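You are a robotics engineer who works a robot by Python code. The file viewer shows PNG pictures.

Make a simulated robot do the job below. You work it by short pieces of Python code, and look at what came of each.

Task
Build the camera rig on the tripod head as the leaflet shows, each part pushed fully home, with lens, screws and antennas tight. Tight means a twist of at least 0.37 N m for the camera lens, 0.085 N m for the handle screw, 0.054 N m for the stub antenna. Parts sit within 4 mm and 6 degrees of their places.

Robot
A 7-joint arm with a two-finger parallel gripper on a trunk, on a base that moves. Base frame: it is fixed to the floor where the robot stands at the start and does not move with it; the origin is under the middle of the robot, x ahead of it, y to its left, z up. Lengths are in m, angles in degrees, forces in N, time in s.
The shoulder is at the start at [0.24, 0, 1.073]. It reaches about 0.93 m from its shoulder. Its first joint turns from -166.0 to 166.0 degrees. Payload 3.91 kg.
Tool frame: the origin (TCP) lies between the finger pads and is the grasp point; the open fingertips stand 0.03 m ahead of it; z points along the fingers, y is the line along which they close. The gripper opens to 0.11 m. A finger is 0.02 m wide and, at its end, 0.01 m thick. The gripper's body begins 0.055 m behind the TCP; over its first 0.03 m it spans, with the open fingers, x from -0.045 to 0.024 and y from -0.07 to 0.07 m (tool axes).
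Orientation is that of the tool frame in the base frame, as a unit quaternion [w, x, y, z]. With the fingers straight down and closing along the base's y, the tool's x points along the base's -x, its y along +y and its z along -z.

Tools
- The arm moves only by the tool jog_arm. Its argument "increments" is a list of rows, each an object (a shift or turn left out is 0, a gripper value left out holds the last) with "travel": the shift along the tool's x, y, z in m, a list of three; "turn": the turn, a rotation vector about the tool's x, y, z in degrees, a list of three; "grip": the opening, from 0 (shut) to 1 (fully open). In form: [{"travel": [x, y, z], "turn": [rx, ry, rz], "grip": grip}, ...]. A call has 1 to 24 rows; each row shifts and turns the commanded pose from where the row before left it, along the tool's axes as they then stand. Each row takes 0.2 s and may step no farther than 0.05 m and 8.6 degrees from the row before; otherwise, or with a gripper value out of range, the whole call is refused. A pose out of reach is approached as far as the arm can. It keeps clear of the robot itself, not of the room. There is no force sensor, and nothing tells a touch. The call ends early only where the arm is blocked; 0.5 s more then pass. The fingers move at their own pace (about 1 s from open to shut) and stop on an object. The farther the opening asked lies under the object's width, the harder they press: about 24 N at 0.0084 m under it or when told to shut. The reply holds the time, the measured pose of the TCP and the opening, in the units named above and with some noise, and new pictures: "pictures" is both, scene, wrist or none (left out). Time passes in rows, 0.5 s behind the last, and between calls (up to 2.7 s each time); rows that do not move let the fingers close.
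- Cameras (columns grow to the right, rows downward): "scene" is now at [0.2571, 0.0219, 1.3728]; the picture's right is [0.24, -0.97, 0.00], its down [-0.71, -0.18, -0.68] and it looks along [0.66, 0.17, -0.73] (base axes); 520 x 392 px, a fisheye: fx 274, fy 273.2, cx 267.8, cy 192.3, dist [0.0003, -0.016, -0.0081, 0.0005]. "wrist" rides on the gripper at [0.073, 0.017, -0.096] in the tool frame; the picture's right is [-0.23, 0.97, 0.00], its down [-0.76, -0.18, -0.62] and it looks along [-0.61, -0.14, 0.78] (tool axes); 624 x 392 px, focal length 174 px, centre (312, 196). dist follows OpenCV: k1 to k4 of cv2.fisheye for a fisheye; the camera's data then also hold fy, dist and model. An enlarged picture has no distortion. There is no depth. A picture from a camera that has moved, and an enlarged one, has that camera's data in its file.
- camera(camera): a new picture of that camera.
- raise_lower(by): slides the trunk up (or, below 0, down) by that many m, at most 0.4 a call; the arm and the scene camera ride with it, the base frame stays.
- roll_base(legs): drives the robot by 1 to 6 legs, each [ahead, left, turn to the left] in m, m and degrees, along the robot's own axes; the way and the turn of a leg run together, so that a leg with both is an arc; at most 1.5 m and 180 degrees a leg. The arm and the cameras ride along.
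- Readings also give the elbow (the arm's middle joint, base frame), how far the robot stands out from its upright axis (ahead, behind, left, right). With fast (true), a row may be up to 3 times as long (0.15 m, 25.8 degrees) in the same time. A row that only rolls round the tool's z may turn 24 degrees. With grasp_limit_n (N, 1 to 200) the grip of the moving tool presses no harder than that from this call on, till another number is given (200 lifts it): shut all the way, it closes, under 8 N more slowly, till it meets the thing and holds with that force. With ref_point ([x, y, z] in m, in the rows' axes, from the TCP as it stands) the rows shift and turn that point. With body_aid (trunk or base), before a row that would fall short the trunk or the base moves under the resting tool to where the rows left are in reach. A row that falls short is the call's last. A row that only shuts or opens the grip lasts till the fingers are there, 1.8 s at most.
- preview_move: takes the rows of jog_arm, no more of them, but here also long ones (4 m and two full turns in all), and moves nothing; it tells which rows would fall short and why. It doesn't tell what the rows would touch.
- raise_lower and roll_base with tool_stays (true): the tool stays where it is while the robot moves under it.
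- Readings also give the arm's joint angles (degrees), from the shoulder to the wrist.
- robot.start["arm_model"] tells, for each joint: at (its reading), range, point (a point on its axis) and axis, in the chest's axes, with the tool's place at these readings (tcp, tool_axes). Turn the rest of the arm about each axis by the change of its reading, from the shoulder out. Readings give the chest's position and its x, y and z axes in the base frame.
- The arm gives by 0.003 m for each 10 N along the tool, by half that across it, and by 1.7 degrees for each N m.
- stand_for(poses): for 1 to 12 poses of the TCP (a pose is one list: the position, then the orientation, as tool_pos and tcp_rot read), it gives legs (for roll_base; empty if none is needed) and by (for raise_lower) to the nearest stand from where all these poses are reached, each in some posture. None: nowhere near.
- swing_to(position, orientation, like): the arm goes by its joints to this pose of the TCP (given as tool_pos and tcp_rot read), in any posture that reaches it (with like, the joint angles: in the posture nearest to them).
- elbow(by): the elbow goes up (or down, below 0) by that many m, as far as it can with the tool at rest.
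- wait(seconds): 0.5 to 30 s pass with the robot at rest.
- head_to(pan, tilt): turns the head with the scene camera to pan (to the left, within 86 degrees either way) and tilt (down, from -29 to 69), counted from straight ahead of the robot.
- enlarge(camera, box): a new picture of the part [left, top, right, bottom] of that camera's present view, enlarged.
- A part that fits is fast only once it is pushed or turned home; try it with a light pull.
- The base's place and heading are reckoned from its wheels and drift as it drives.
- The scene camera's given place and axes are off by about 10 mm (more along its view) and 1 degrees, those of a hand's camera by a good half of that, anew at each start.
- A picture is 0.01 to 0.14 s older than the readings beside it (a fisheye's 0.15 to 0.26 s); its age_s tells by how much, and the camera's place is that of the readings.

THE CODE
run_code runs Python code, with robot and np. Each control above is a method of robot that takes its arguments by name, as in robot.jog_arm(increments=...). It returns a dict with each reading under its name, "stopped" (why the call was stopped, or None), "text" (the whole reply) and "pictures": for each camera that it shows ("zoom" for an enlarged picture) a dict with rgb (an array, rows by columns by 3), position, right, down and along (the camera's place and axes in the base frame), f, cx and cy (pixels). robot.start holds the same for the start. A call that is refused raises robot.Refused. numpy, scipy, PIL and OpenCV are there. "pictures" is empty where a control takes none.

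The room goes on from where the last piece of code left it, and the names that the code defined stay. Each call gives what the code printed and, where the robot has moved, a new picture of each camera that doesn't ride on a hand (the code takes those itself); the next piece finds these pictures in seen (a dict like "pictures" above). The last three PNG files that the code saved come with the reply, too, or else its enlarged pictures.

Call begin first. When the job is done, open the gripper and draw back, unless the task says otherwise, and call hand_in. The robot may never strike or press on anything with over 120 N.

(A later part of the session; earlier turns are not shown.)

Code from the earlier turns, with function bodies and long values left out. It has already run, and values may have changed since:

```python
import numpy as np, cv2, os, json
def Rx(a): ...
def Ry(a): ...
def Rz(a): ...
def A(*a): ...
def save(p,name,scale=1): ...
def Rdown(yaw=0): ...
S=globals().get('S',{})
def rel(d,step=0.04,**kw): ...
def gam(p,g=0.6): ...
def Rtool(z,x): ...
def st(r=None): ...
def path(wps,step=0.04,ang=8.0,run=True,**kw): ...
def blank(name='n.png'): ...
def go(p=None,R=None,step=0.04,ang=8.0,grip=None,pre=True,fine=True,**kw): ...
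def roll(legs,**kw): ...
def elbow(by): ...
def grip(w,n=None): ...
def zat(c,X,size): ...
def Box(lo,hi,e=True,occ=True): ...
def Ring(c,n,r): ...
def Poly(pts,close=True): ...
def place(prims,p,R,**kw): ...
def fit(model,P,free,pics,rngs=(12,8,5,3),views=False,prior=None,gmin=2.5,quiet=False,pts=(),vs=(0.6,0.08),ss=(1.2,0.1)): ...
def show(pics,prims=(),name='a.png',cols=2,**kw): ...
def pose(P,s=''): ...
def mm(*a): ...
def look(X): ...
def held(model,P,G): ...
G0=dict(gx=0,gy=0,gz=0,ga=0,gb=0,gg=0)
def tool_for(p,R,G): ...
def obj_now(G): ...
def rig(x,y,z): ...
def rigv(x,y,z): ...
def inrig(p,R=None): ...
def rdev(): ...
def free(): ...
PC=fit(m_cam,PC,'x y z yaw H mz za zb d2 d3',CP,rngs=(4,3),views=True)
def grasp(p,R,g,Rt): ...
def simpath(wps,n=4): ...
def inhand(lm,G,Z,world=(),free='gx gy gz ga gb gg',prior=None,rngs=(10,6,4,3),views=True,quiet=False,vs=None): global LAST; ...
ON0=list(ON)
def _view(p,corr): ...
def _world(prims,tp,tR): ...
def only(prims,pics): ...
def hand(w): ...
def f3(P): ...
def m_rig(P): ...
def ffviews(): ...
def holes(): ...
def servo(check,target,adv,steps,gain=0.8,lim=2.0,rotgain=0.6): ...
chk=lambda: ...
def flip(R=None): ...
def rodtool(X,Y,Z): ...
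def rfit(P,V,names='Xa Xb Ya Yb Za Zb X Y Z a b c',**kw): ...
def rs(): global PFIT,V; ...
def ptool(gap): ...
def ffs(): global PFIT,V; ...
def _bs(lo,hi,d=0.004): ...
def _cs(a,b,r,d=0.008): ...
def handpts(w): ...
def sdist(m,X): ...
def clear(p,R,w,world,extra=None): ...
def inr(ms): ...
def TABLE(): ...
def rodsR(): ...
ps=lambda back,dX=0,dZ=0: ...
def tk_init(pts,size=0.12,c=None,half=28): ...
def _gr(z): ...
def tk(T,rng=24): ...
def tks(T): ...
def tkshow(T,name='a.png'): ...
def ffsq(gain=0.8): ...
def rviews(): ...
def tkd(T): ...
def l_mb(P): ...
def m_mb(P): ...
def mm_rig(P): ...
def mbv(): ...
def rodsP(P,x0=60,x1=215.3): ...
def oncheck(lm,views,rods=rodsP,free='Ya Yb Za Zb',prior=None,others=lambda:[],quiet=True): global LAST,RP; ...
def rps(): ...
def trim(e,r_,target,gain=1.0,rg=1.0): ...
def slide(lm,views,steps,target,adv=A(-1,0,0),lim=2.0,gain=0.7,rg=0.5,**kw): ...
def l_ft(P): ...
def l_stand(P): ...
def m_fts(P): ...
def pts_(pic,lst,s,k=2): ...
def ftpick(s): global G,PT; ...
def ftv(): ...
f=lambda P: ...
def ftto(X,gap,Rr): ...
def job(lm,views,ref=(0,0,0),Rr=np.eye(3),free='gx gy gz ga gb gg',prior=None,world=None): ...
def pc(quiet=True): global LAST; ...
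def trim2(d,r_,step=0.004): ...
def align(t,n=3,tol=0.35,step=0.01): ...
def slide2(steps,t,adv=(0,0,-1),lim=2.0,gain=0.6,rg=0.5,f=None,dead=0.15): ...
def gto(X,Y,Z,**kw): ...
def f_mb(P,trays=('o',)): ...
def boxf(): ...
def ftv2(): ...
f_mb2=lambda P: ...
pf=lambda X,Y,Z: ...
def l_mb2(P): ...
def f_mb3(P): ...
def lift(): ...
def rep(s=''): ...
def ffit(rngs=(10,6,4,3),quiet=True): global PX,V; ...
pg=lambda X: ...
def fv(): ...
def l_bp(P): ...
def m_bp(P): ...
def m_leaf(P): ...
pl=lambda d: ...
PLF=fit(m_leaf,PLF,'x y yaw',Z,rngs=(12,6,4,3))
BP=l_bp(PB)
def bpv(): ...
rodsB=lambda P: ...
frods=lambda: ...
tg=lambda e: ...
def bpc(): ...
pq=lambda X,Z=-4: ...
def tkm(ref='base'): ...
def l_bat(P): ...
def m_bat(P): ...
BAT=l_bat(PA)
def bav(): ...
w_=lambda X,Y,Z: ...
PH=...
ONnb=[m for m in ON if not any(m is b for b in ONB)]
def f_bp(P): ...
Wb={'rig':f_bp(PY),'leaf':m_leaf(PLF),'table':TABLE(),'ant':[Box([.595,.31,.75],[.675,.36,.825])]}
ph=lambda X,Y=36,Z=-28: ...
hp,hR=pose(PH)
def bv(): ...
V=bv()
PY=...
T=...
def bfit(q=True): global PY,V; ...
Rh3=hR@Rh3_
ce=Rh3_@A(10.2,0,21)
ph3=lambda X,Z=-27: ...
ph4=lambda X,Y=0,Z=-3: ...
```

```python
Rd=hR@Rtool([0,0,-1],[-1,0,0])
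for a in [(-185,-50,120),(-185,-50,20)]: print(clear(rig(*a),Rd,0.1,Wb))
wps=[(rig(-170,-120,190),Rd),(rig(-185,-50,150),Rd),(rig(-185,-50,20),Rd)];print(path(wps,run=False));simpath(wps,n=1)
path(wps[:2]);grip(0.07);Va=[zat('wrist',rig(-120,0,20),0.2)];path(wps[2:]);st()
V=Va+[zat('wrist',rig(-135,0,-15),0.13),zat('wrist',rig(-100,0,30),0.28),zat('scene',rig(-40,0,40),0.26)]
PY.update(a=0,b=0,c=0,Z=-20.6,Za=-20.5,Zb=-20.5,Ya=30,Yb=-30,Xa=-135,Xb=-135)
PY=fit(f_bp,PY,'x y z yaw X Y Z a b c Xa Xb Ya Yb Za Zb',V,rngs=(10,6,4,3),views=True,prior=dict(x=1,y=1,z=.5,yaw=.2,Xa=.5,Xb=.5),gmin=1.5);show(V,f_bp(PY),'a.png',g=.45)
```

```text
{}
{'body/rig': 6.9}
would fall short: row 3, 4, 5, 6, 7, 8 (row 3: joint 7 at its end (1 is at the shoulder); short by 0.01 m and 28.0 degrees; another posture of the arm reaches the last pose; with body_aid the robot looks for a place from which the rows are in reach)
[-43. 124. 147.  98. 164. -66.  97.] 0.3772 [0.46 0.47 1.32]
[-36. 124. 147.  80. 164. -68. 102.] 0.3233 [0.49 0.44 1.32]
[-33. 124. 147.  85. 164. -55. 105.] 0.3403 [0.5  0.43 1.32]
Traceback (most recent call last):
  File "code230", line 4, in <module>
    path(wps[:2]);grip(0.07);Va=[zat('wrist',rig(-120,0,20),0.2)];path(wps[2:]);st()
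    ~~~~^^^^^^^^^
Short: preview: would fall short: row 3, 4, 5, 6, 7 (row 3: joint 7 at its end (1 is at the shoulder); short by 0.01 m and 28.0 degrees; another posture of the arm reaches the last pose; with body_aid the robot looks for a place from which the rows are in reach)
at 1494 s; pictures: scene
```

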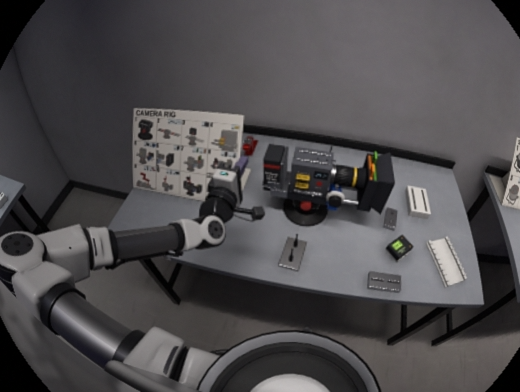

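```python
wps=[(rig(-160,-130,170),hR@Rtool([0,1,-.4],[0,0,1])),(rig(-175,-100,190),Rd),(rig(-190,-50,150),Rd),(rig(-190,-50,20),Rd)];print(path(wps,run=False))
path(wps[:3]);grip(0.07);Va=[zat('wrist',rig(-120,0,20),0.2)];path(wps[3:]);st()
V=Va+[zat('wrist',rig(-135,0,-15),0.13),zat('wrist',rig(-100,0,30),0.28),zat('scene',rig(-40,0,40),0.26)]
PY.update(a=0,b=0,c=0,Z=-20.6,Za=-20.5,Zb=-20.5,Ya=30,Yb=-30,Xa=-135,Xb=-135)
PY=fit(f_bp,PY,'x y z yaw X Y Z a b c Xa Xb Ya Yb Za Zb',V,rngs=(10,6,4,3),views=True,prior=dict(x=1,y=1,z=.5,yaw=.2,Xa=.5,Xb=.5),gmin=1.5);show(V,f_bp(PY),'a.png',g=.45)
```

```text
every row is in reach
t 1503.2 p [0.7545 0.5117 0.8871] z [-0.001  0.002 -1.   ] y [ 0.999  0.054 -0.001] w 0.0701 j [-64  95 102  83 -96 -78  70] elb [0.41 0.58 1.16] 
fit n 2517 med 0.39 inl 0.92 | x=815.67(0.43) y=326.52(0.48) z=868.95(0.37) yaw=-86.72(0.11) X=-60.45(0.25) Y=-0.33(0.31) Z=-20.27(0.30) a=-0.64(0.14) b=-0.39(0.16) c=-0.42(0.20) Xa=-134.93(0.46) Xb=-135.00(0.33) Ya=29.72(0.55) Yb=-29.32(0.36) Za=-19.97(0.98) Zb=-19.66(0.57)
   ('s', 51, 1077) [ 0.16  0.02  0.38 -0.01 -0.02  0.  ]
   ('v', 1076) [0.31 0.03 0.2  0.01 0.01 0.01]
   ('v', 1077) [-0.37 -0.29 -0.25  0.01  0.01 -0.04]
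at 1503 s; pictures: scene, a.png
```

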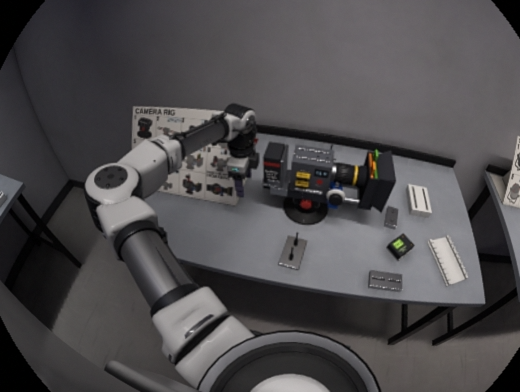

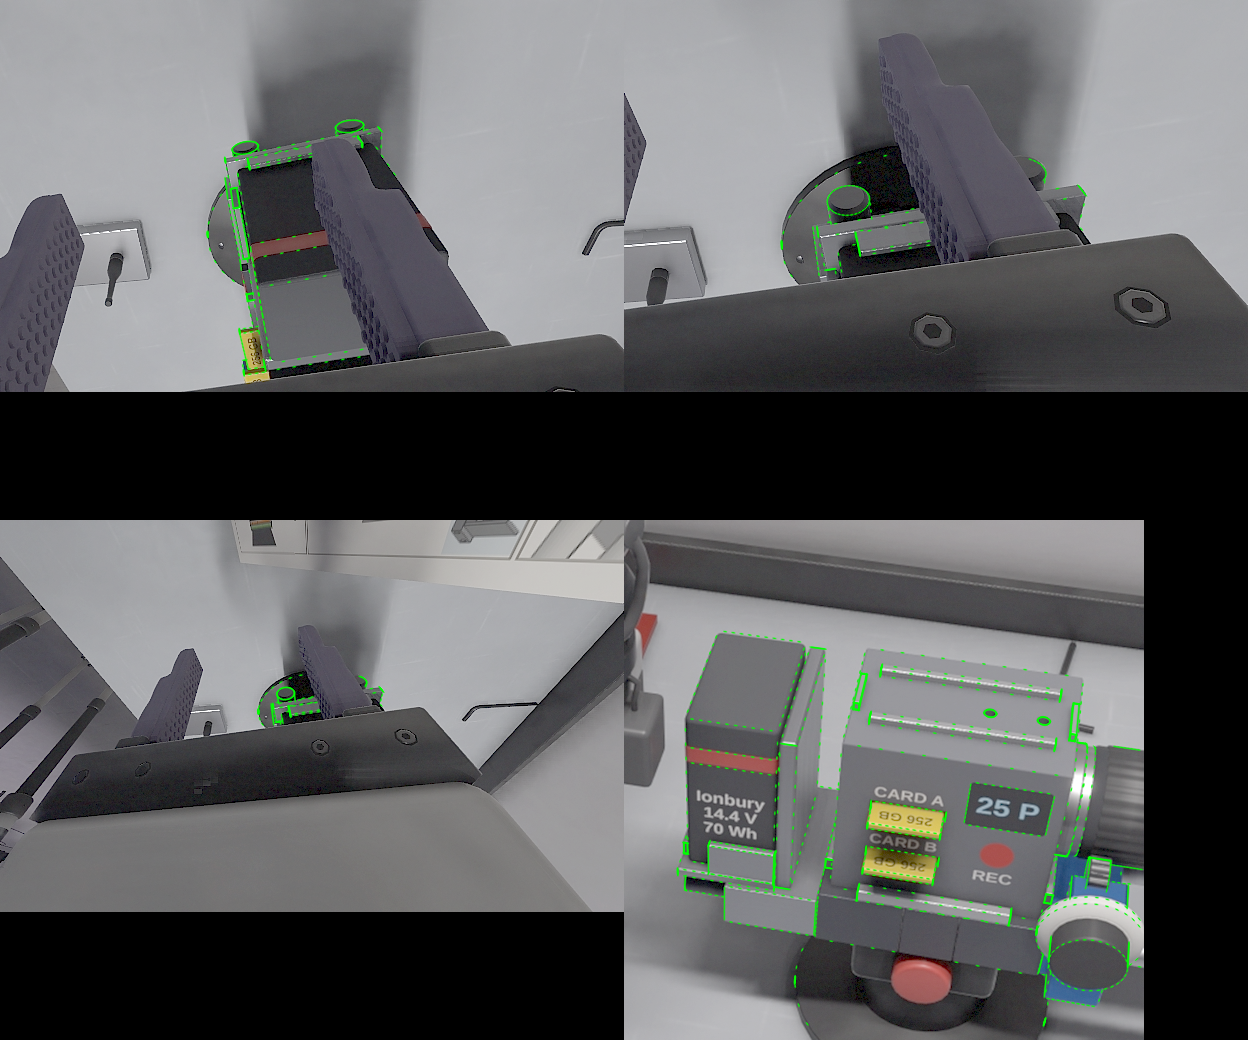

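```python
V=list(V[:1]);rel([0,0,0.05]);grip(0.11)
for p_,R_ in[(rig(-190,-15,75),Rd),(rig(-200,-60,35),hR@Rz(25)@Ry(-25)@Rtool([0,0,-1],[-1,0,0]))]:
    c=clear(p_,R_,0.11,Wb);print(c)
    if all(v>6 for v in c.values()): path([(p_,R_)],step=0.02);V+=[zat('wrist',rig(-135,0,-15),0.12),zat('wrist',rig(-110,0,10),0.25)]
V.append(zat('scene',rig(-40,0,40),0.26))
PY=fit(f_bp,PY,'x y z yaw X Y Z a b c Xa Xb Ya Yb Za Zb',V,rngs=(10,6,4,3),views=True,prior=dict(x=1,y=1,z=.5,yaw=.2,Xa=.3,Xb=.3),gmin=1.5);show(V[1:5],f_bp(PY),'a.png',g=.45)
```

```text
{}
{'finger/leaf': 14.3}
fit n 4055 med 0.38 inl 0.91 | x=815.75(0.36) y=326.39(0.38) z=869.12(0.32) yaw=-86.84(0.09) X=-60.66(0.19) Y=-0.44(0.19) Z=-20.10(0.20) a=-0.67(0.10) b=-0.20(0.13) c=-0.38(0.14) Xa=-134.84(0.24) Xb=-134.91(0.22) Ya=29.83(0.28) Yb=-30.02(0.26) Za=-20.78(0.34) Zb=-19.82(0.32)
   ('s', 51, 1080) [ 0.03  0.09  1.13  0.05 -0.05 -0.02]
   ('v', 1076) [ 0.47 -0.03  0.26  0.    0.01  0.01]
   ('v', 1079) [-0.23 -0.08 -0.55  0.   -0.01  0.01]
   ('v', 1080) [-0.27  0.13 -0.23  0.04 -0.06  0.02]
at 1508 s; pictures: scene, a.png
```

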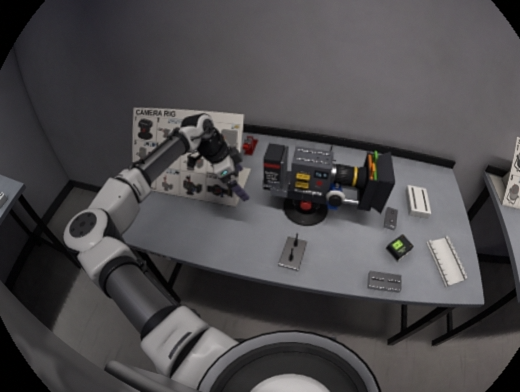

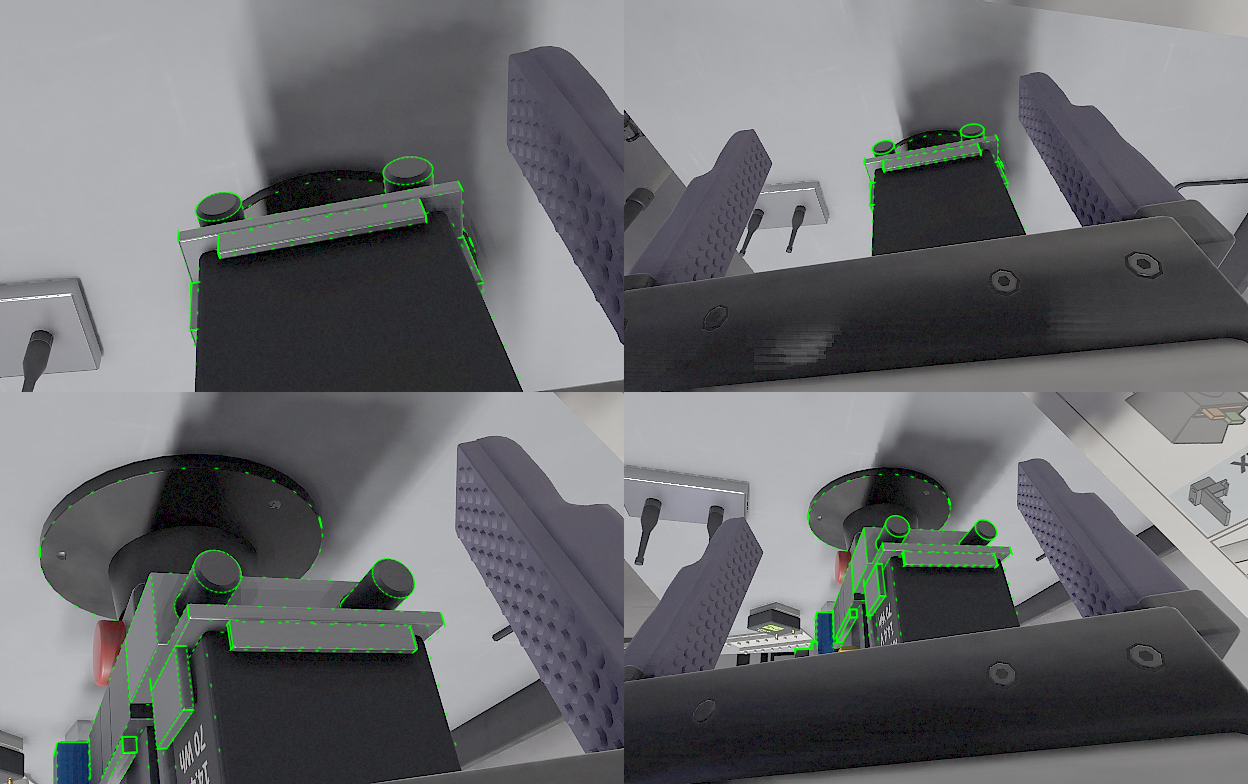

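```python
PH.update({k:PY[k] for k in('x','y','z','yaw')});hp,hR=pose(PH)
ON=ONnb+place(BP+place(BAT,mm(-48.5,0.2,20),np.eye(3)),mm(-60.5,-0.2,-20.3),Rz(-.3)@Ry(-.25)@Rx(-.65))
path([(rig(-195,-60,130),Rd),(A(0.74,0.50,1.12),Rdown(-60))]);elbow(0.08)
roll([[0.30,0.03,0]]);st();print(S['r']['robot x, y, heading']);look(A(1.05,0.61,0.8))
go(A(1.03,0.60,1.08),Rdown(-87));go(A(1.05,0.66,0.93),Rdown(-87));st()
zs=zat('scene',A(1.05,.61,.78),0.16);w1=zat('wrist',A(1.05,.61,.78),0.18);save(gam(zs),'a.png',2);save(gam(w1),'b.png',2)
```

```text
None []
base [0.2867, 0.3055, 0.6]
t 1515.0 p [1.0473 0.5358 1.1208] z [-0.002  0.003 -1.   ] y [ 0.865  0.502 -0.   ] w 0.11 j [ -65  122  100   80 -123  -87   49] elb [0.69 0.57 1.33] 
[0.2867, 0.3055, 0.6]
t 1521.0 p [1.05   0.6598 0.9305] z [ 0.001  0.    -1.   ] y [0.999 0.053 0.001] w 0.11 j [-68  96  99  70 -99 -83  87] elb [0.69 0.63 1.17]
at 1521 s; pictures: scene, a.png, b.png
```

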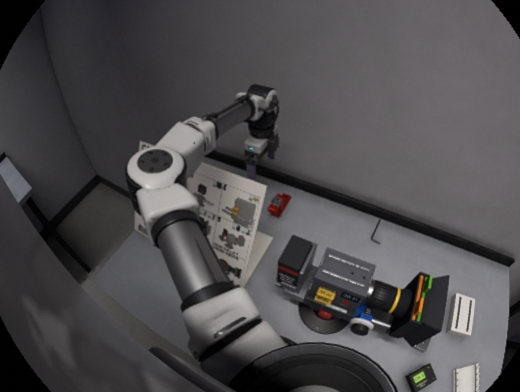

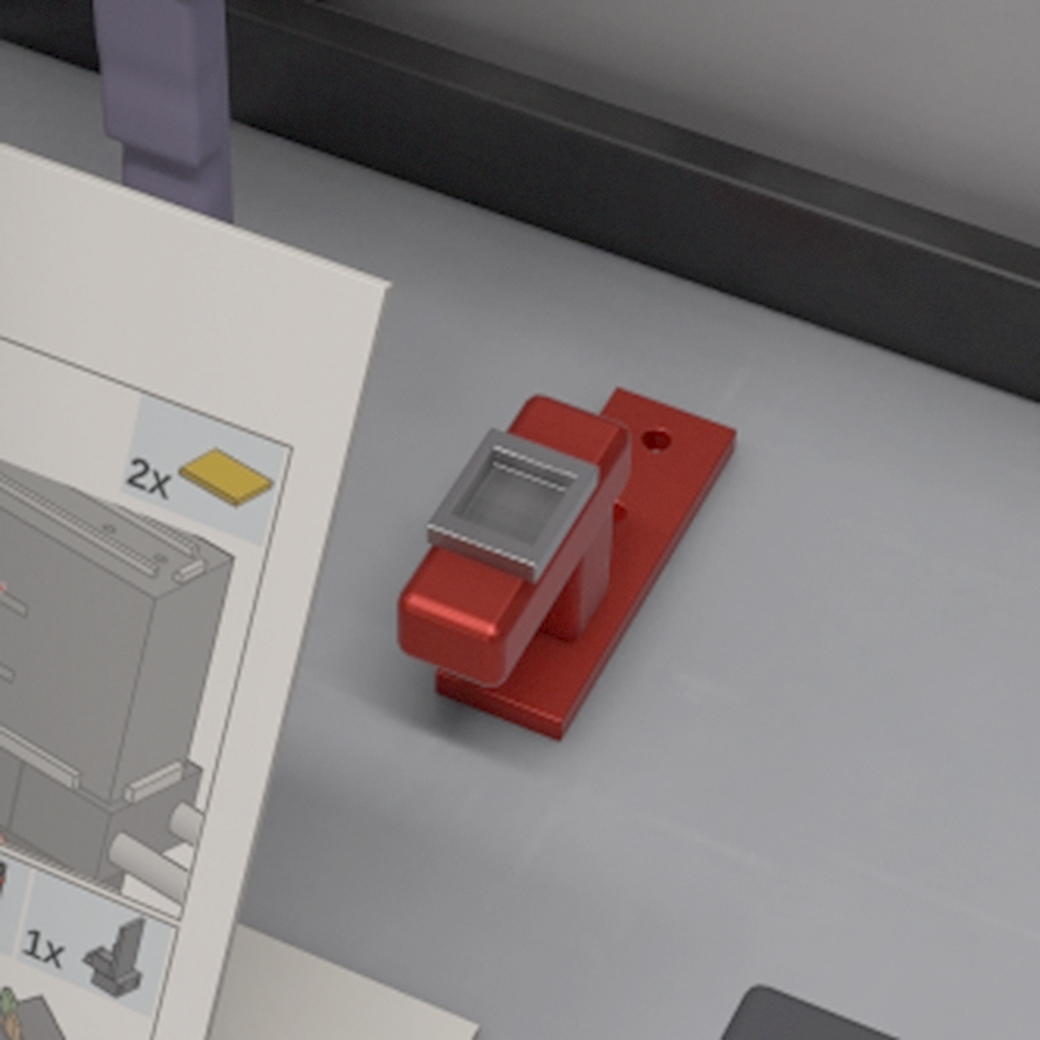

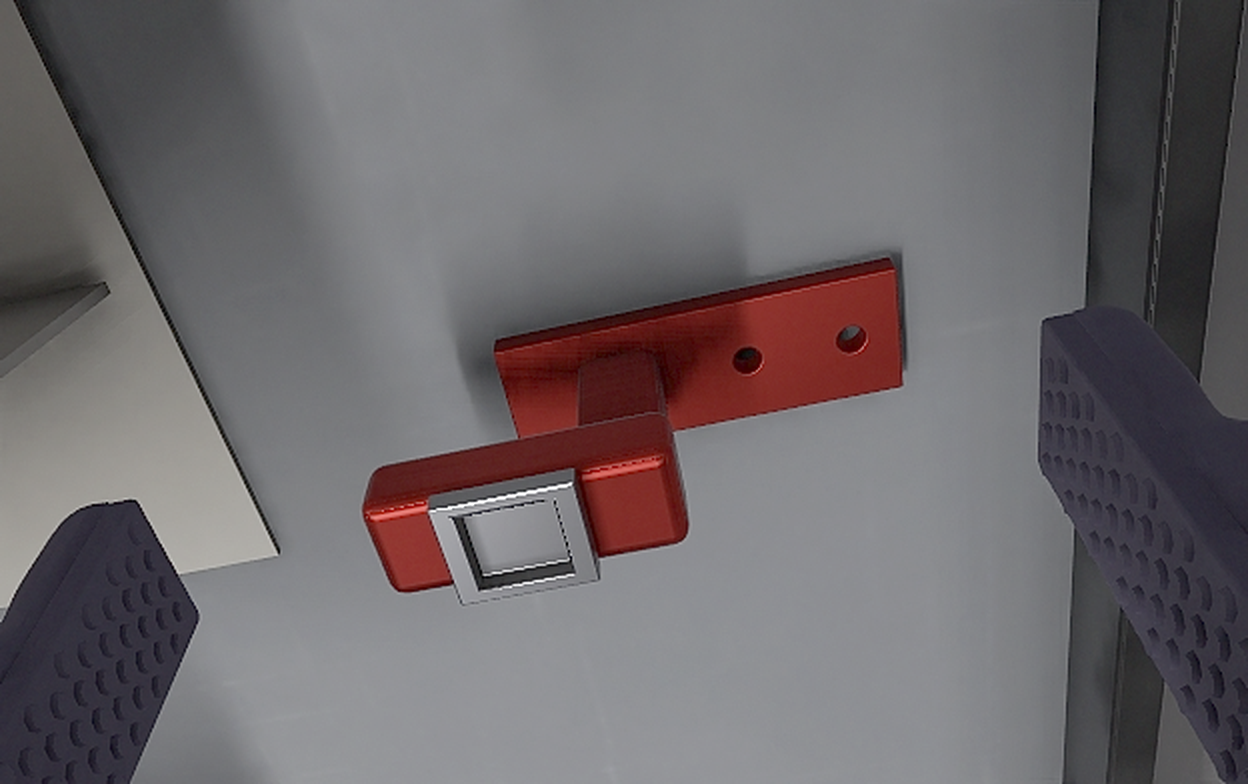

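```python
open('models2.py','a').write('''
def l_hd(P):
    L,W,T=P['L']/2,P['W']/2,P['T'];x,o,i=P['sx'],P['so']/2,P['si']/2;z=P['sz']
    m=[Box(mm(-L,-W,0),mm(L,W,T)),Box(mm(P['p0'],-P['pw'],T),mm(P['p1'],P['pw'],P['g0'])),Box(mm(P['ga_'],-P['gw'],P['g0']),mm(P['gb_'],P['gw'],P['g1'])),Box(mm(x-o,-o,P['g1']),mm(x+o,o,z))]
    m+=[Ring(mm(P[h],0,T),[0,0,1],P['hr']/1000) for h in('h1','h2')]
    return m+Poly([mm(x-i,-i,z),mm(x+i,-i,z),mm(x+i,i,z),mm(x-i,i,z)])
def m_hd(P): return place(l_hd(P),*pose(P))
''');exec(open('models2.py').read())
PD=dict(x=1070,y=610,z=749.5,yaw=3,L=100,W=32,T=7,p0=-31,p1=-11,pw=9,g0=50,g1=70,ga_=-68,gb_=-6,gw=11.5,sx=-38,so=27,si=19,sz=76,h1=38,h2=12,hr=3.5)
pts=pts_(zs,[('L/2,W/2,T',617,388),('L/2,-W/2,T',737,431),('-L/2,-W/2,T',561,724),('-L/2,-W/2,0',560,741),('h1,0,T',656,440),('sx+so/2,so/2,sz',494,429),('sx+so/2,-so/2,sz',599,466),('sx-so/2,-so/2,sz',534,565),('sx-so/2,so/2,sz',426,527),('sx+si/2,si/2,sz',496,446),('sx+si/2,-si/2,sz',579,475),('sx-si/2,-si/2,sz',529,547),('sx-so/2,-so/2,g1',534,584),('ga_,-gw,g1',500,628),('ga_,gw,g1',398,594),('ga_,-gw,g0',502,688),('gb_,gw,g1',531,392),('p0,-pw,T',577,643)],'')
pts+=pts_(w1,[('-L/2,W/2,T',495,352),('L/2,W/2,T',893,268),('L/2,-W/2,T',902,386),('h2,0,T',748,360),('h1,0,T',850,338),('sx-so/2,so/2,sz',429,511),('sx+so/2,so/2,sz',574,481),('sx+so/2,-so/2,sz',599,580),('sx-so/2,-so/2,sz',462,604),('sx-si/2,si/2,sz',451,518),('sx+si/2,-si/2,sz',576,573),('ga_,-gw,g1',397,594),('gb_,-gw,g1',689,540),('ga_,gw,g0',373,466),('p0,pw,T',580,362),('p1,pw,T',655,347)],'')
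fr='x y yaw L W T p0 p1 pw g0 g1 ga_ gb_ gw sx so si sz h1 h2'
PD=fit(m_hd,PD,fr,[],pts=pts,views=True)
elbow(0.08);go(A(1.06,0.61,0.93),Rdown(-150));w2=zat('wrist',A(1.06,.61,.78),0.16)
go(A(1.06,0.61,0.95),Rdown(-60));go(A(1.03,0.60,0.91),Rdown(20));w3=zat('wrist',A(1.06,.61,.78),0.16);zs2=zat('scene',A(1.05,.61,.78),0.16);st()
PD=fit(m_hd,PD,fr+' hr z',[zs,w1,w2,w3,zs2],rngs=(6,4,3),views=True,prior=dict(z=.7));show([w1,w2,w3,zs2],m_hd(PD),'a.png')
```

```text
fit n 68 med 0.92 inl 0.6 | x=1068.74(0.71) y=601.22(0.81) yaw=3.03(0.18) L=98.76(0.74) W=31.64(0.57) T=7.59(1.13) p0=-28.15(0.61) p1=-9.86(0.78) pw=8.89(0.46) g0=46.79(1.16) g1=64.54(0.93) ga_=-75.37(0.49) gb_=-8.97(0.60) gw=12.01(0.29) sx=-44.70(0.39) so=28.18(0.33) si=21.05(0.43) sz=71.43(0.88) h1=37.82(0.64) h2=12.25(0.78)
  pts [-0.1 -0.2 -0.2  0.1 -0.  -1.5 -0.   0.4  0.4  0.5 -5.8  0.4  0.4  3.7  4.8 -1.3 -0.8 -5.1 -3.   0.1 -0.6  2.   3.3 -1.   4.4 -0.3 -0.1  2.9 -0.   0.1 -1.9
 -0.6  1.1 -1.1 -1.9  0.9 -0.9 -0.2  0.6  0.4 -0.4  0.6 -0.  -0.   0.3  0.7  1.4 -4.  -5.  -1.6 -2.8  3.   3.9  2.   1.1 -2.  -1.   1.5  1.3  0.4 -0.9  1.5
  1.5 -0.3  1.4 -1.1 -0.2 -0.9]
   ('s', 53, 1087) [ 0.24 -0.15  0.42  0.04 -0.01  0.01]
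   ('v', 1087) [-0.06  0.04 -0.2  -0.01 -0.03 -0.02]
t 1533.0 p [1.03 0.6  0.91] z [ 0. -0. -1.] y [-0.342  0.94   0.   ] w 0.11 j [ -66  108  116   84 -112  -68  -28] elb [0.69 0.61 1.24] 
fit n 1591 med 0.43 inl 0.82 | x=1069.03(0.40) y=600.50(0.38) yaw=3.28(0.09) L=98.98(0.34) W=31.64(0.21) T=7.70(0.47) p0=-28.74(0.45) p1=-10.21(0.34) pw=9.30(0.21) g0=46.78(0.57) g1=66.95(0.47) ga_=-75.84(0.26) gb_=-8.35(0.23) gw=12.23(0.11) sx=-44.57(0.22) so=26.89(0.18) si=20.36(0.23) sz=70.50(0.45) h1=37.94(0.23) h2=11.98(0.26) hr=3.40(0.09) z=749.38(0.55)
   ('s', 53, 1087) [ 0.04 -0.02  0.3   0.   -0.03 -0.02]
   ('s', 53, 1094) [ 0.01  0.04  0.31  0.   -0.03 -0.03]
   ('v', 1087) [ 0.09 -0.31 -0.06 -0.02 -0.02 -0.01]
   ('v', 1090) [-0.26 -0.05  0.04  0.04  0.02  0.03]
   ('v', 1094) [ 0.15  0.36 -0.05  0.03  0.01  0.02]
at 1533 s; pictures: scene, a.png
```

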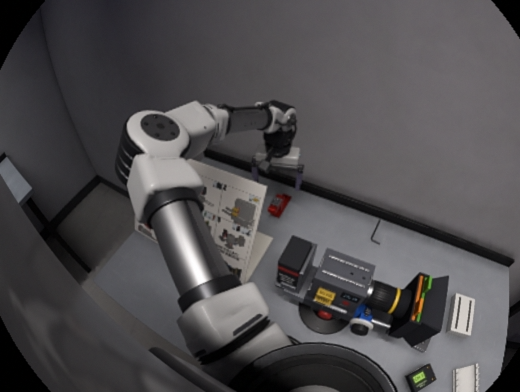

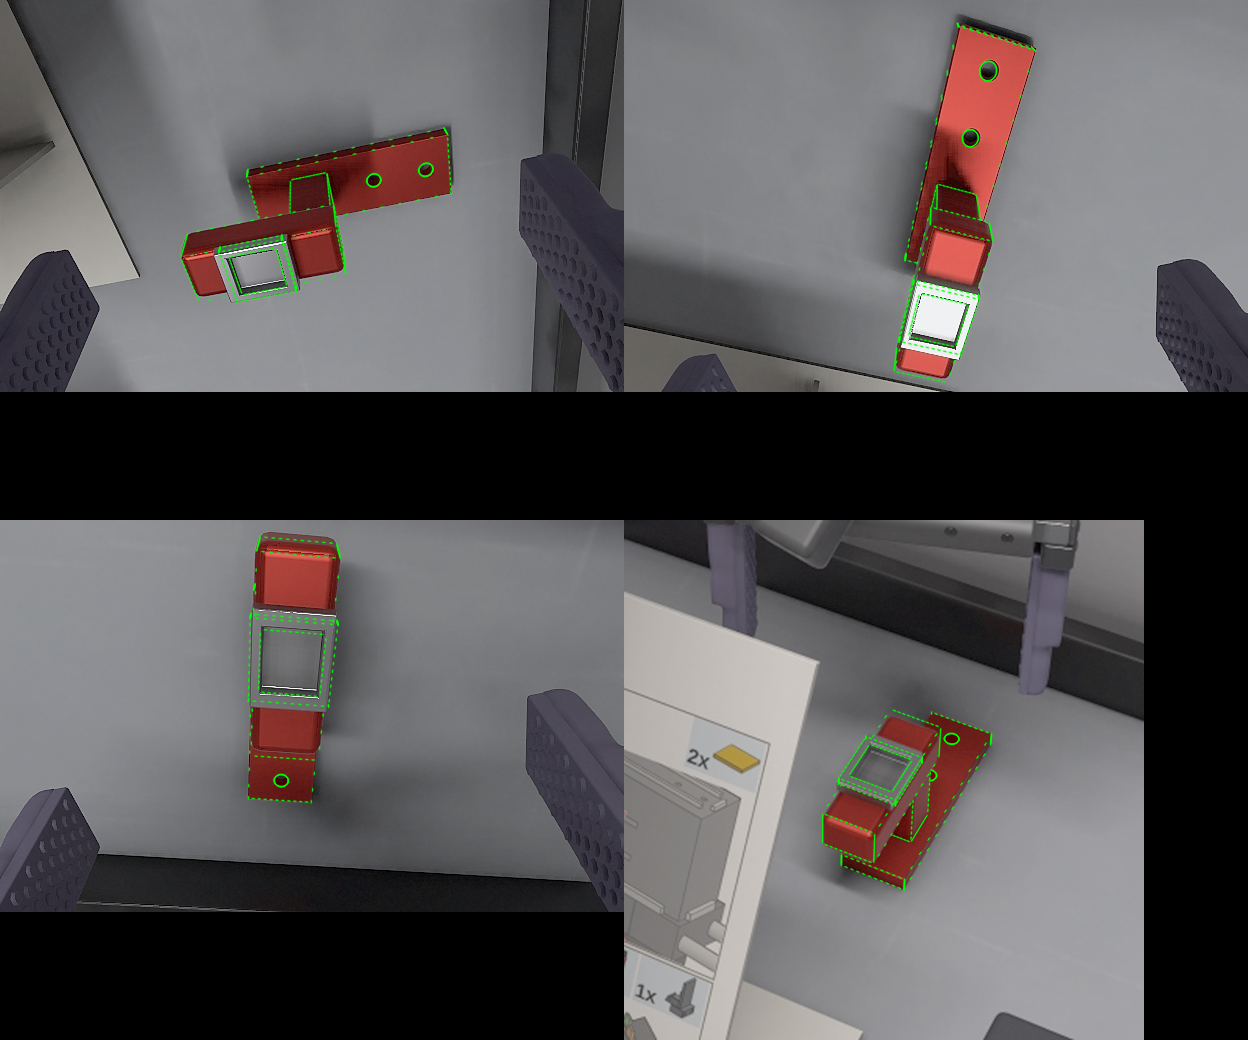

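```python
best=None
for sz in(72,73.5,75):
    Q=fit(m_hd,dict(PD,sz=sz,so=28,si=20.5,sx=-44),'sx so si sz',[zs,w1,w2,w3,zs2],rngs=(4,3,3),views=True)
PD=fit(m_hd,dict(PD,sz=73.5,so=28,si=20.5,sx=-44),'sx so si sz',[zs,w1,w2,w3,zs2],rngs=(4,3,3),views=True,quiet=True);show([w1,w2,w3,zs2],m_hd(PD),'b.png')
HD=l_hd(PD);Rt=Rtool([0,0,-1],[-1,0,0])
gp,gR,G=grasp(*pose(PD),mm(-18,0,46+30),Rt);Wd={'leaf':m_leaf(PLF),'hd':m_hd(PD)};print(clear(gp,gR,0.04,Wd))
grip(0.04);go(gp+A(0,0,0.05),gR);go(gp,gR,step=0.01);st()
print(grip(0.031),grip(0.0,4),grip(0.0,20));rel([0,0,0.04],step=0.01)
def hdv():
    c,R=obj_now(G);return [zat('wrist',c+R@mm(-40,0,40),0.13),zat('scene',c+R@mm(-10,0,35),0.16)]
G,tp,tR=inhand(HD,G,hdv(),prior=dict(ga=.6,gg=.6,gb=1.5));show(*LAST,'a.png')
```

```text
fit n 1630 med 0.39 inl 0.82 | sx=-42.94(0.14) so=26.26(0.14) si=19.34(0.23) sz=71.47(0.24)
   ('s', 53, 1087) [ 0.08  0.05  0.25  0.   -0.03 -0.03]
   ('s', 53, 1094) [ 0.05  0.07  0.24  0.   -0.03 -0.03]
   ('v', 1087) [ 0.12 -0.35  0.08 -0.02 -0.01  0.  ]
   ('v', 1090) [-0.24 -0.07  0.25  0.05  0.03  0.04]
   ('v', 1094) [ 0.2   0.57 -0.1   0.02  0.01  0.  ]
fit n 1615 med 0.36 inl 0.83 | sx=-43.17(0.14) so=26.21(0.14) si=19.39(0.22) sz=71.73(0.24)
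   ('s', 53, 1087) [ 0.01  0.12  0.28 -0.   -0.03 -0.03]
   ('s', 53, 1094) [-0.    0.15  0.27 -0.   -0.03 -0.03]
   ('v', 1087) [ 0.08 -0.37  0.19 -0.01 -0.01  0.01]
   ('v', 1090) [-0.21 -0.05 -0.09  0.04  0.03  0.03]
   ('v', 1094) [ 0.19  0.57 -0.08  0.02  0.01  0.  ]
fit n 1568 med 0.48 inl 0.79 | sx=-44.02(0.17) so=26.73(0.18) si=19.79(0.25) sz=72.69(0.28)
   ('s', 53, 1087) [ 0.02  0.09  0.37 -0.   -0.03 -0.03]
   ('s', 53, 1094) [-0.04  0.13  0.4  -0.   -0.03 -0.03]
   ('v', 1087) [ 0.1  -0.41  0.12 -0.01 -0.01  0.01]
   ('v', 1090) [-0.22 -0.13 -0.2   0.05  0.03  0.04]
   ('v', 1094) [-0.04  0.43 -0.02  0.03 -0.    0.01]
{'finger/hd': 7.1}
t 1538.0 p [1.0512 0.5994 0.825 ] z [ 0.  0. -1.] y [-0.059  0.998  0.   ] w 0.0406 j [ -62   98  119   76 -106  -64  -11] elb [0.72 0.61 1.18] 
0.0318 0.0261 0.0254
fit n 462 med 0.39 inl 0.76 | gx=-0.23(0.17) gy=-0.17(0.14) gz=0.56(0.47) ga=-0.15(0.17) gb=0.02(0.17) gg=-0.06(0.20)
   ('s', 53, 1098) [-0.11  0.38  0.38  0.01 -0.01 -0.01]
   ('v', 1098) [ 0.02 -0.06 -0.06 -0.    0.    0.02]
part (array([-259.47,  268.74,  -80.4 ]), array([ 0.13,  0.1 , 90.36]))
at 1544 s; pictures: scene, b.png, a.png
```

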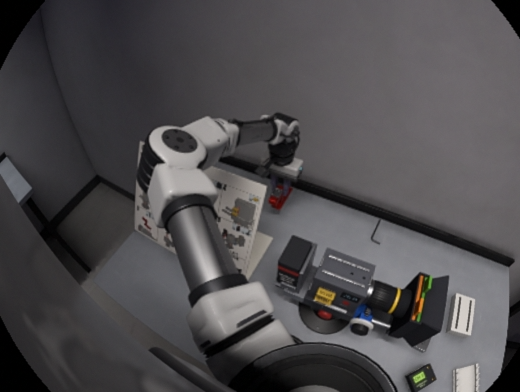

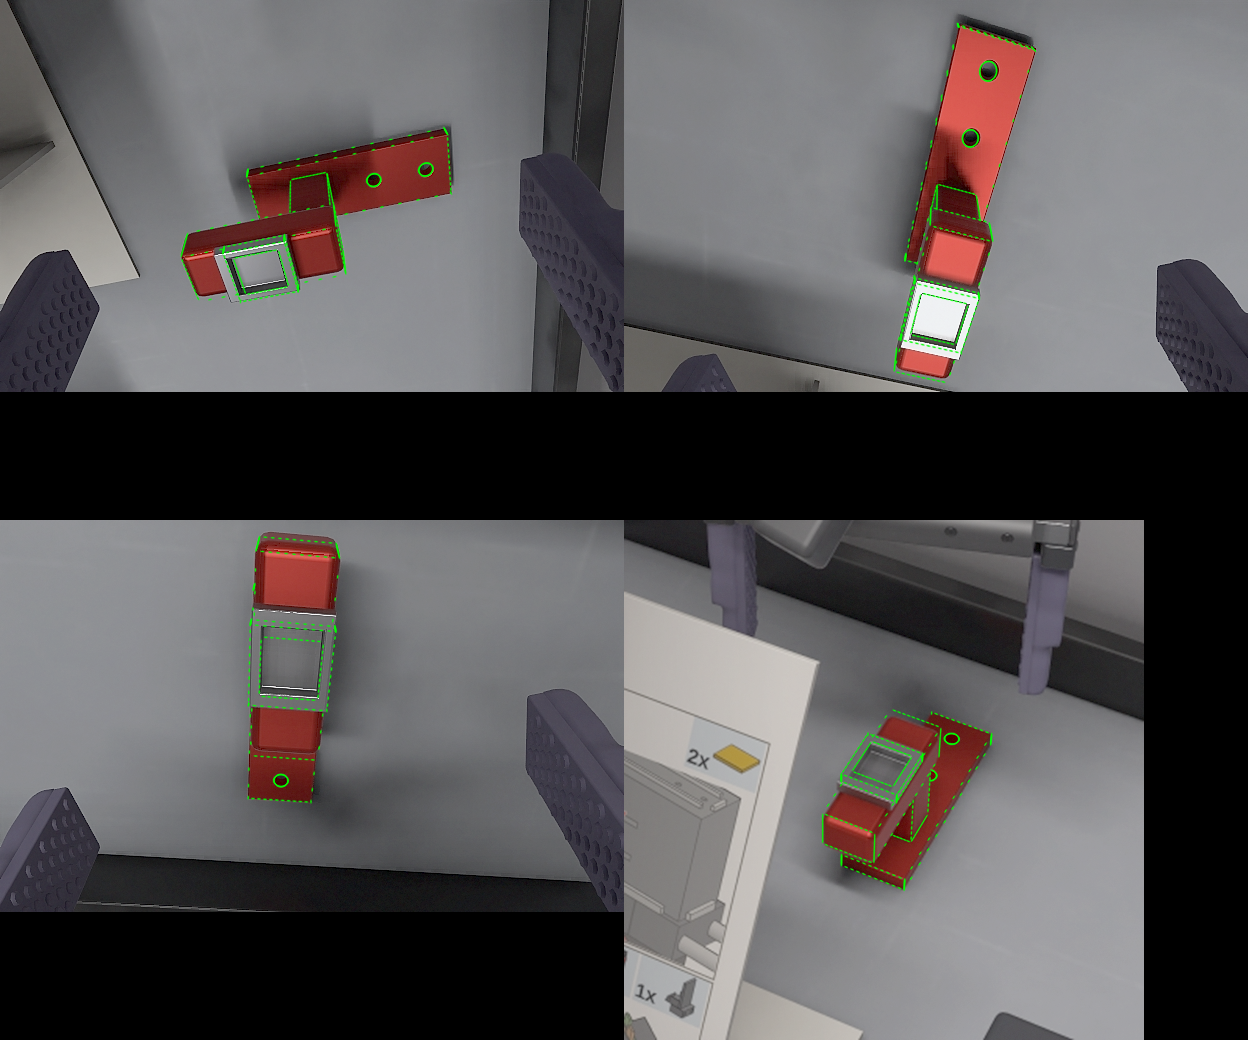

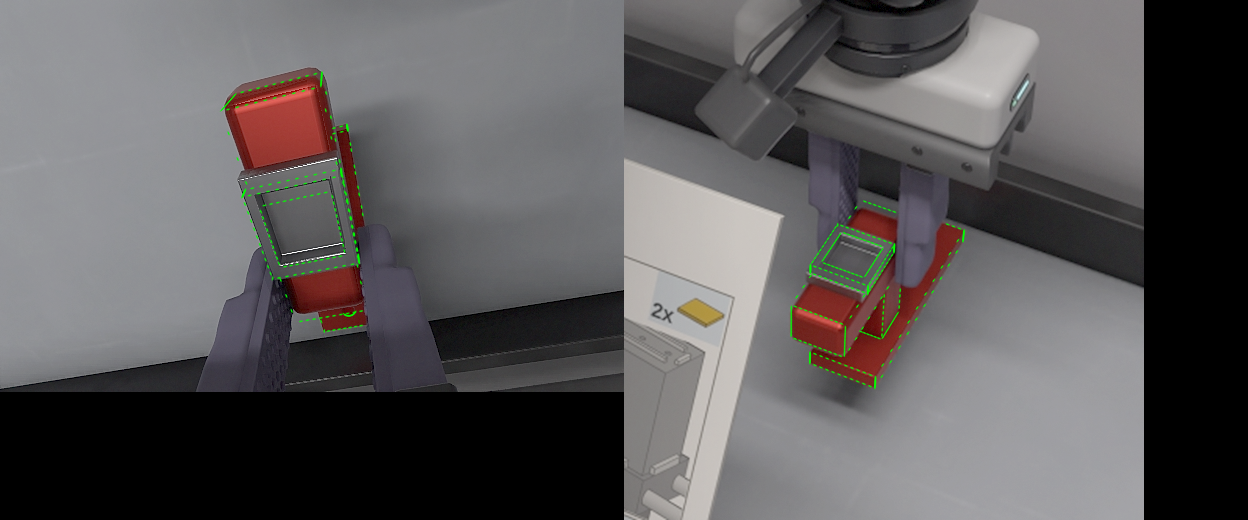

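```python
open('models2.py','a').write('''
def l_hd(P):
    L,W,T=P['L']/2,P['W']/2,P['T'];x,o,i,ol,il=P['sx'],P['so']/2,P['si']/2,P['ol']/2,P['il']/2;z=P['sz']
    m=[Box(mm(-L,-W,0),mm(L,W,T)),Box(mm(P['p0'],-P['pw'],T),mm(P['p1'],P['pw'],P['g0'])),Box(mm(P['ga_']-1,-P['gw']-.5,P['g0']),mm(P['gb_']+.5,P['gw']+.5,P['g1']),e=False),Box(mm(x-ol,-o,P['g1']),mm(x+ol,o,z))]
    m+=[Ring(mm(P[h],0,T),[0,0,1],P['hr']/1000) for h in('h1','h2')]
    return m+Poly([mm(x-il,-i,z),mm(x+il,-i,z),mm(x+il,i,z),mm(x-il,i,z)])
''');exec(open('models2.py').read())
PD.update(sx=-44.7,ol=30,il=23,so=26.2,si=19.3,sz=71.6,g1=66)
PD=fit(m_hd,PD,'x y yaw sx so si sz ol il g1 L W T h1 h2',[zs,w1,w2,w3,zs2],rngs=(5,4,3,3),views=True);HD=l_hd(PD);show([w1,w2,w3,zs2],m_hd(PD),'b.png')
G,tp,tR=inhand(HD,G,hdv(),prior=dict(ga=.6,gg=.6,gb=1.5))
def hdv(): return [zat('wrist',rig(-35,0,105),0.13),zat('wrist',rig(-30,0,105),0.28),zat('scene',rig(10,0,105),0.12),zat('scene',rig(0,0,70),0.26)]
job(HD,hdv)
w_=lambda X,Y,Z:tool_for(rig(X,Y,Z),hR,G)
path([(A(1.05,0.52,1.0),None),(A(1.0,0.40,1.10),Rdown(-45)),w_(0,0,150)],step=0.03);roll([[-0.1,-0.05,0]],tool_stays=True);look(rig(0,0,100));st()
V=[zat('wrist',rig(-30,0,105),0.28),zat('scene',rig(0,0,70),0.26),zat('scene',rig(120,0,60),0.26)]
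PH=fit(lambda P:m_rig(P)+held(HD,P,G),dict(PH,**G0),'x y z yaw',V,rngs=(20,12,8,4,3),prior=dict(z=.7,yaw=.3),views=True,gmin=1.5);hp,hR=pose(PH)
gto(0,0,115,step=0.015);print(pc(False));show(*LAST,'a.png')
```

```text
fit n 1346 med 0.32 inl 0.93 | x=1068.85(0.39) y=600.27(0.37) yaw=3.38(0.09) sx=-44.77(0.17) so=25.64(0.16) si=19.45(0.24) sz=71.23(0.37) ol=31.41(0.22) il=22.34(0.25) g1=70.55(0.49) L=99.06(0.34) W=31.75(0.22) T=7.52(0.47) h1=38.04(0.22) h2=12.04(0.25)
   ('s', 53, 1087) [ 0.14 -0.22 -0.05 -0.01 -0.03 -0.01]
   ('s', 53, 1094) [ 0.1  -0.26 -0.01 -0.   -0.03 -0.02]
   ('v', 1087) [ 0.01 -0.36  0.16 -0.03 -0.   -0.  ]
   ('v', 1090) [-0.34  0.2   0.42  0.    0.01 -0.01]
   ('v', 1094) [ 0.27  0.28 -0.2   0.02  0.02  0.01]
fit n 416 med 0.36 inl 0.89 | gx=0.27(0.22) gy=-0.08(0.13) gz=-0.48(0.43) ga=0.07(0.17) gb=-0.04(0.20) gg=-0.04(0.20)
   ('s', 53, 1098) [ 0.15  0.09  0.35  0.03 -0.    0.  ]
   ('v', 1098) [-0.02 -0.01 -0.06 -0.02 -0.01 -0.  ]
part (array([-259.35,  268.49,  -79.9 ]), array([ 0.09, -0.01, 90.38]))
None []
base [0.1881, 0.2572, 0.6]
t 1553.8 p [0.8176 0.3472 1.0951] z [-0.     0.004 -1.   ] y [0.998 0.056 0.   ] w 0.0254 j [ -75  105   74  119 -111  -97   40] elb [0.55 0.58 1.25] 
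fit n 4041 med 0.41 inl 0.9 | x=813.93(0.58) y=328.82(0.57) z=868.81(0.45) yaw=-86.73(0.08)
   ('s', 55, 1100) [-0.37  0.53  1.39  0.01  0.03 -0.02]
   ('v', 1100) [ 0.09 -0.13 -0.12  0.02 -0.03  0.02]
fit n 3765 med 0.4 inl 0.88 | gx=-0.01(0.10) gy=-0.15(0.09) gz=-0.06(0.25) ga=0.26(0.13) gb=0.06(0.11) gg=0.30(0.15)
   ('s', 55, 1101) [-0.61  0.47  1.19  0.05 -0.   -0.05]
   ('v', 1101) [-0.49 -0.26 -0.99  0.1  -0.13  0.02]
(array([  0.3 ,  -0.47, 114.06]), array([-0.07,  0.25, -0.2 ]))
at 1555 s; pictures: scene, b.png, a.png
```

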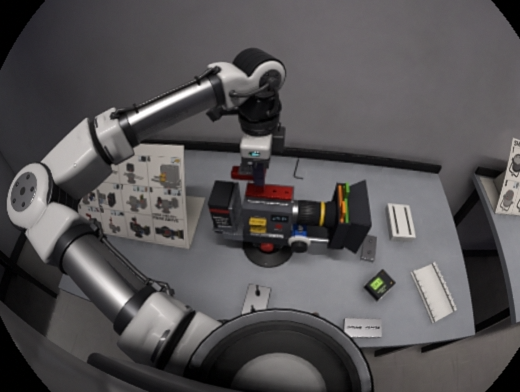

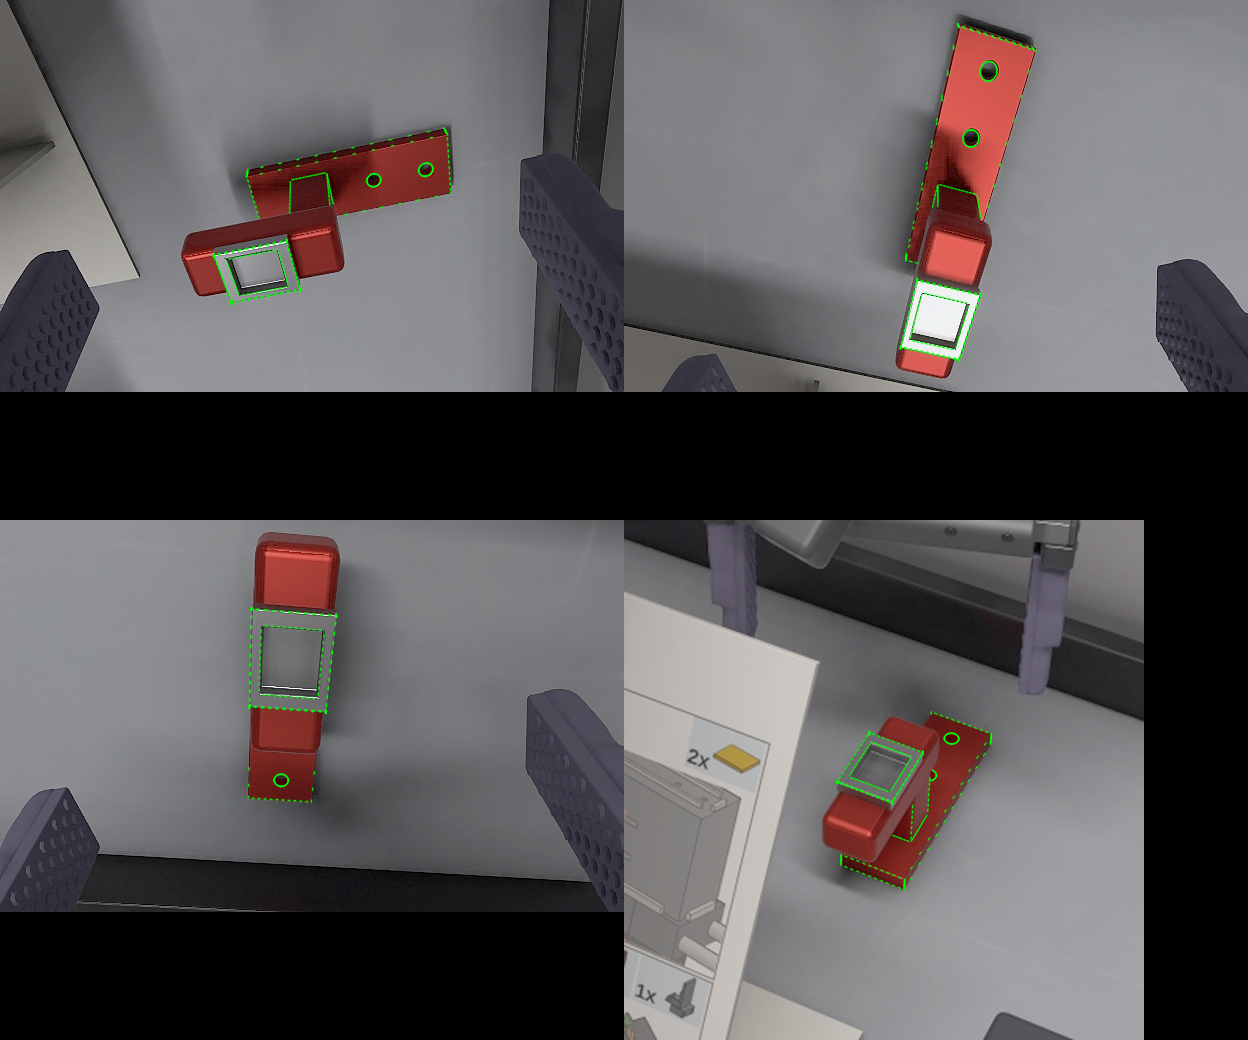

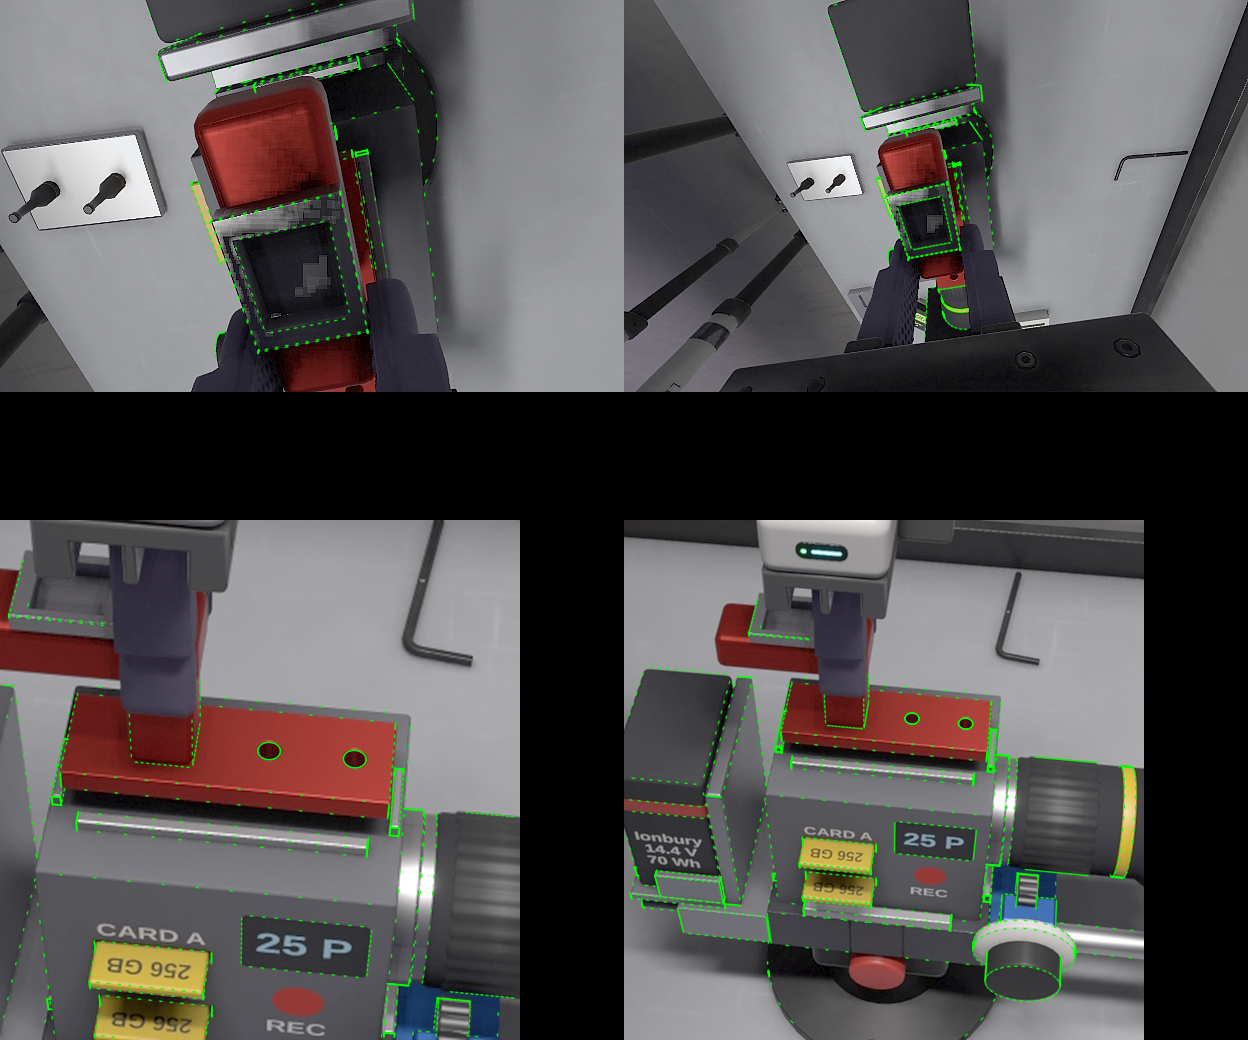

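```python
print({k:round(PC[k],2) for k in('H','h1','h2','hr','si','ei','rh')},[ (m['p']+m['R']@m['c']).round(4)*1000 for m in ON0 if m['t']=='ring'])
G=S['vis'][2];align(A(0.1,0,107),n=2)
ok=slide2([1.2,1.2,1.2,1.2,1,1,0.8,0.8,0.8,0.8],A(0.1,0,0),lim=1.8)
show(*LAST,'a.png')
```

```text
{'H': 99.95, 'h1': 38.13, 'h2': 12.15, 'hr': 2.9, 'si': 16.8, 'ei': 51.03, 'rh': 3.97} [array([62.1, -0.2, 52. ]), array([ 38.1,  -0.2, 100. ]), array([ 12.2,  -0.2, 100. ]), array([56.5, -0.2, 52.1])]
  at [  0.33  -0.59 114.24] rot [-0.16  0.2  -0.33]
  at [  0.22   1.01 107.55] rot [-0.1  -0.41 -0.4 ]
  at [ -0.44  -0.73 107.56] rot [-0.17  0.09  0.11]
  at [  0.47   0.13 106.12] rot [-0.16  0.02  0.18] lag -0.5 dev [ 0.9  0.1 -0.4] [-0.1 -0.1  0.2] 
  at [  0.06  -0.26 105.4 ] rot [-0.03 -0.01  0.19] lag 0.0 dev [0.3 0.3 0.4] [-0.  -0.1  0.2] 
  at [  0.07  -0.24 105.44] rot [-0.16 -0.13  0.12] lag 1.2 dev [-0.4 -0.2  2.1] [-0.2 -0.1  0.2] 
  at [  0.05  -0.1  105.29] rot [ 0.14 -0.22  0.05] lag 2.3 dev [-0.2  0.   2.9] [ 0.  -0.2  0.1] 
  stop: lag
at 1559 s; pictures: scene, a.png
```

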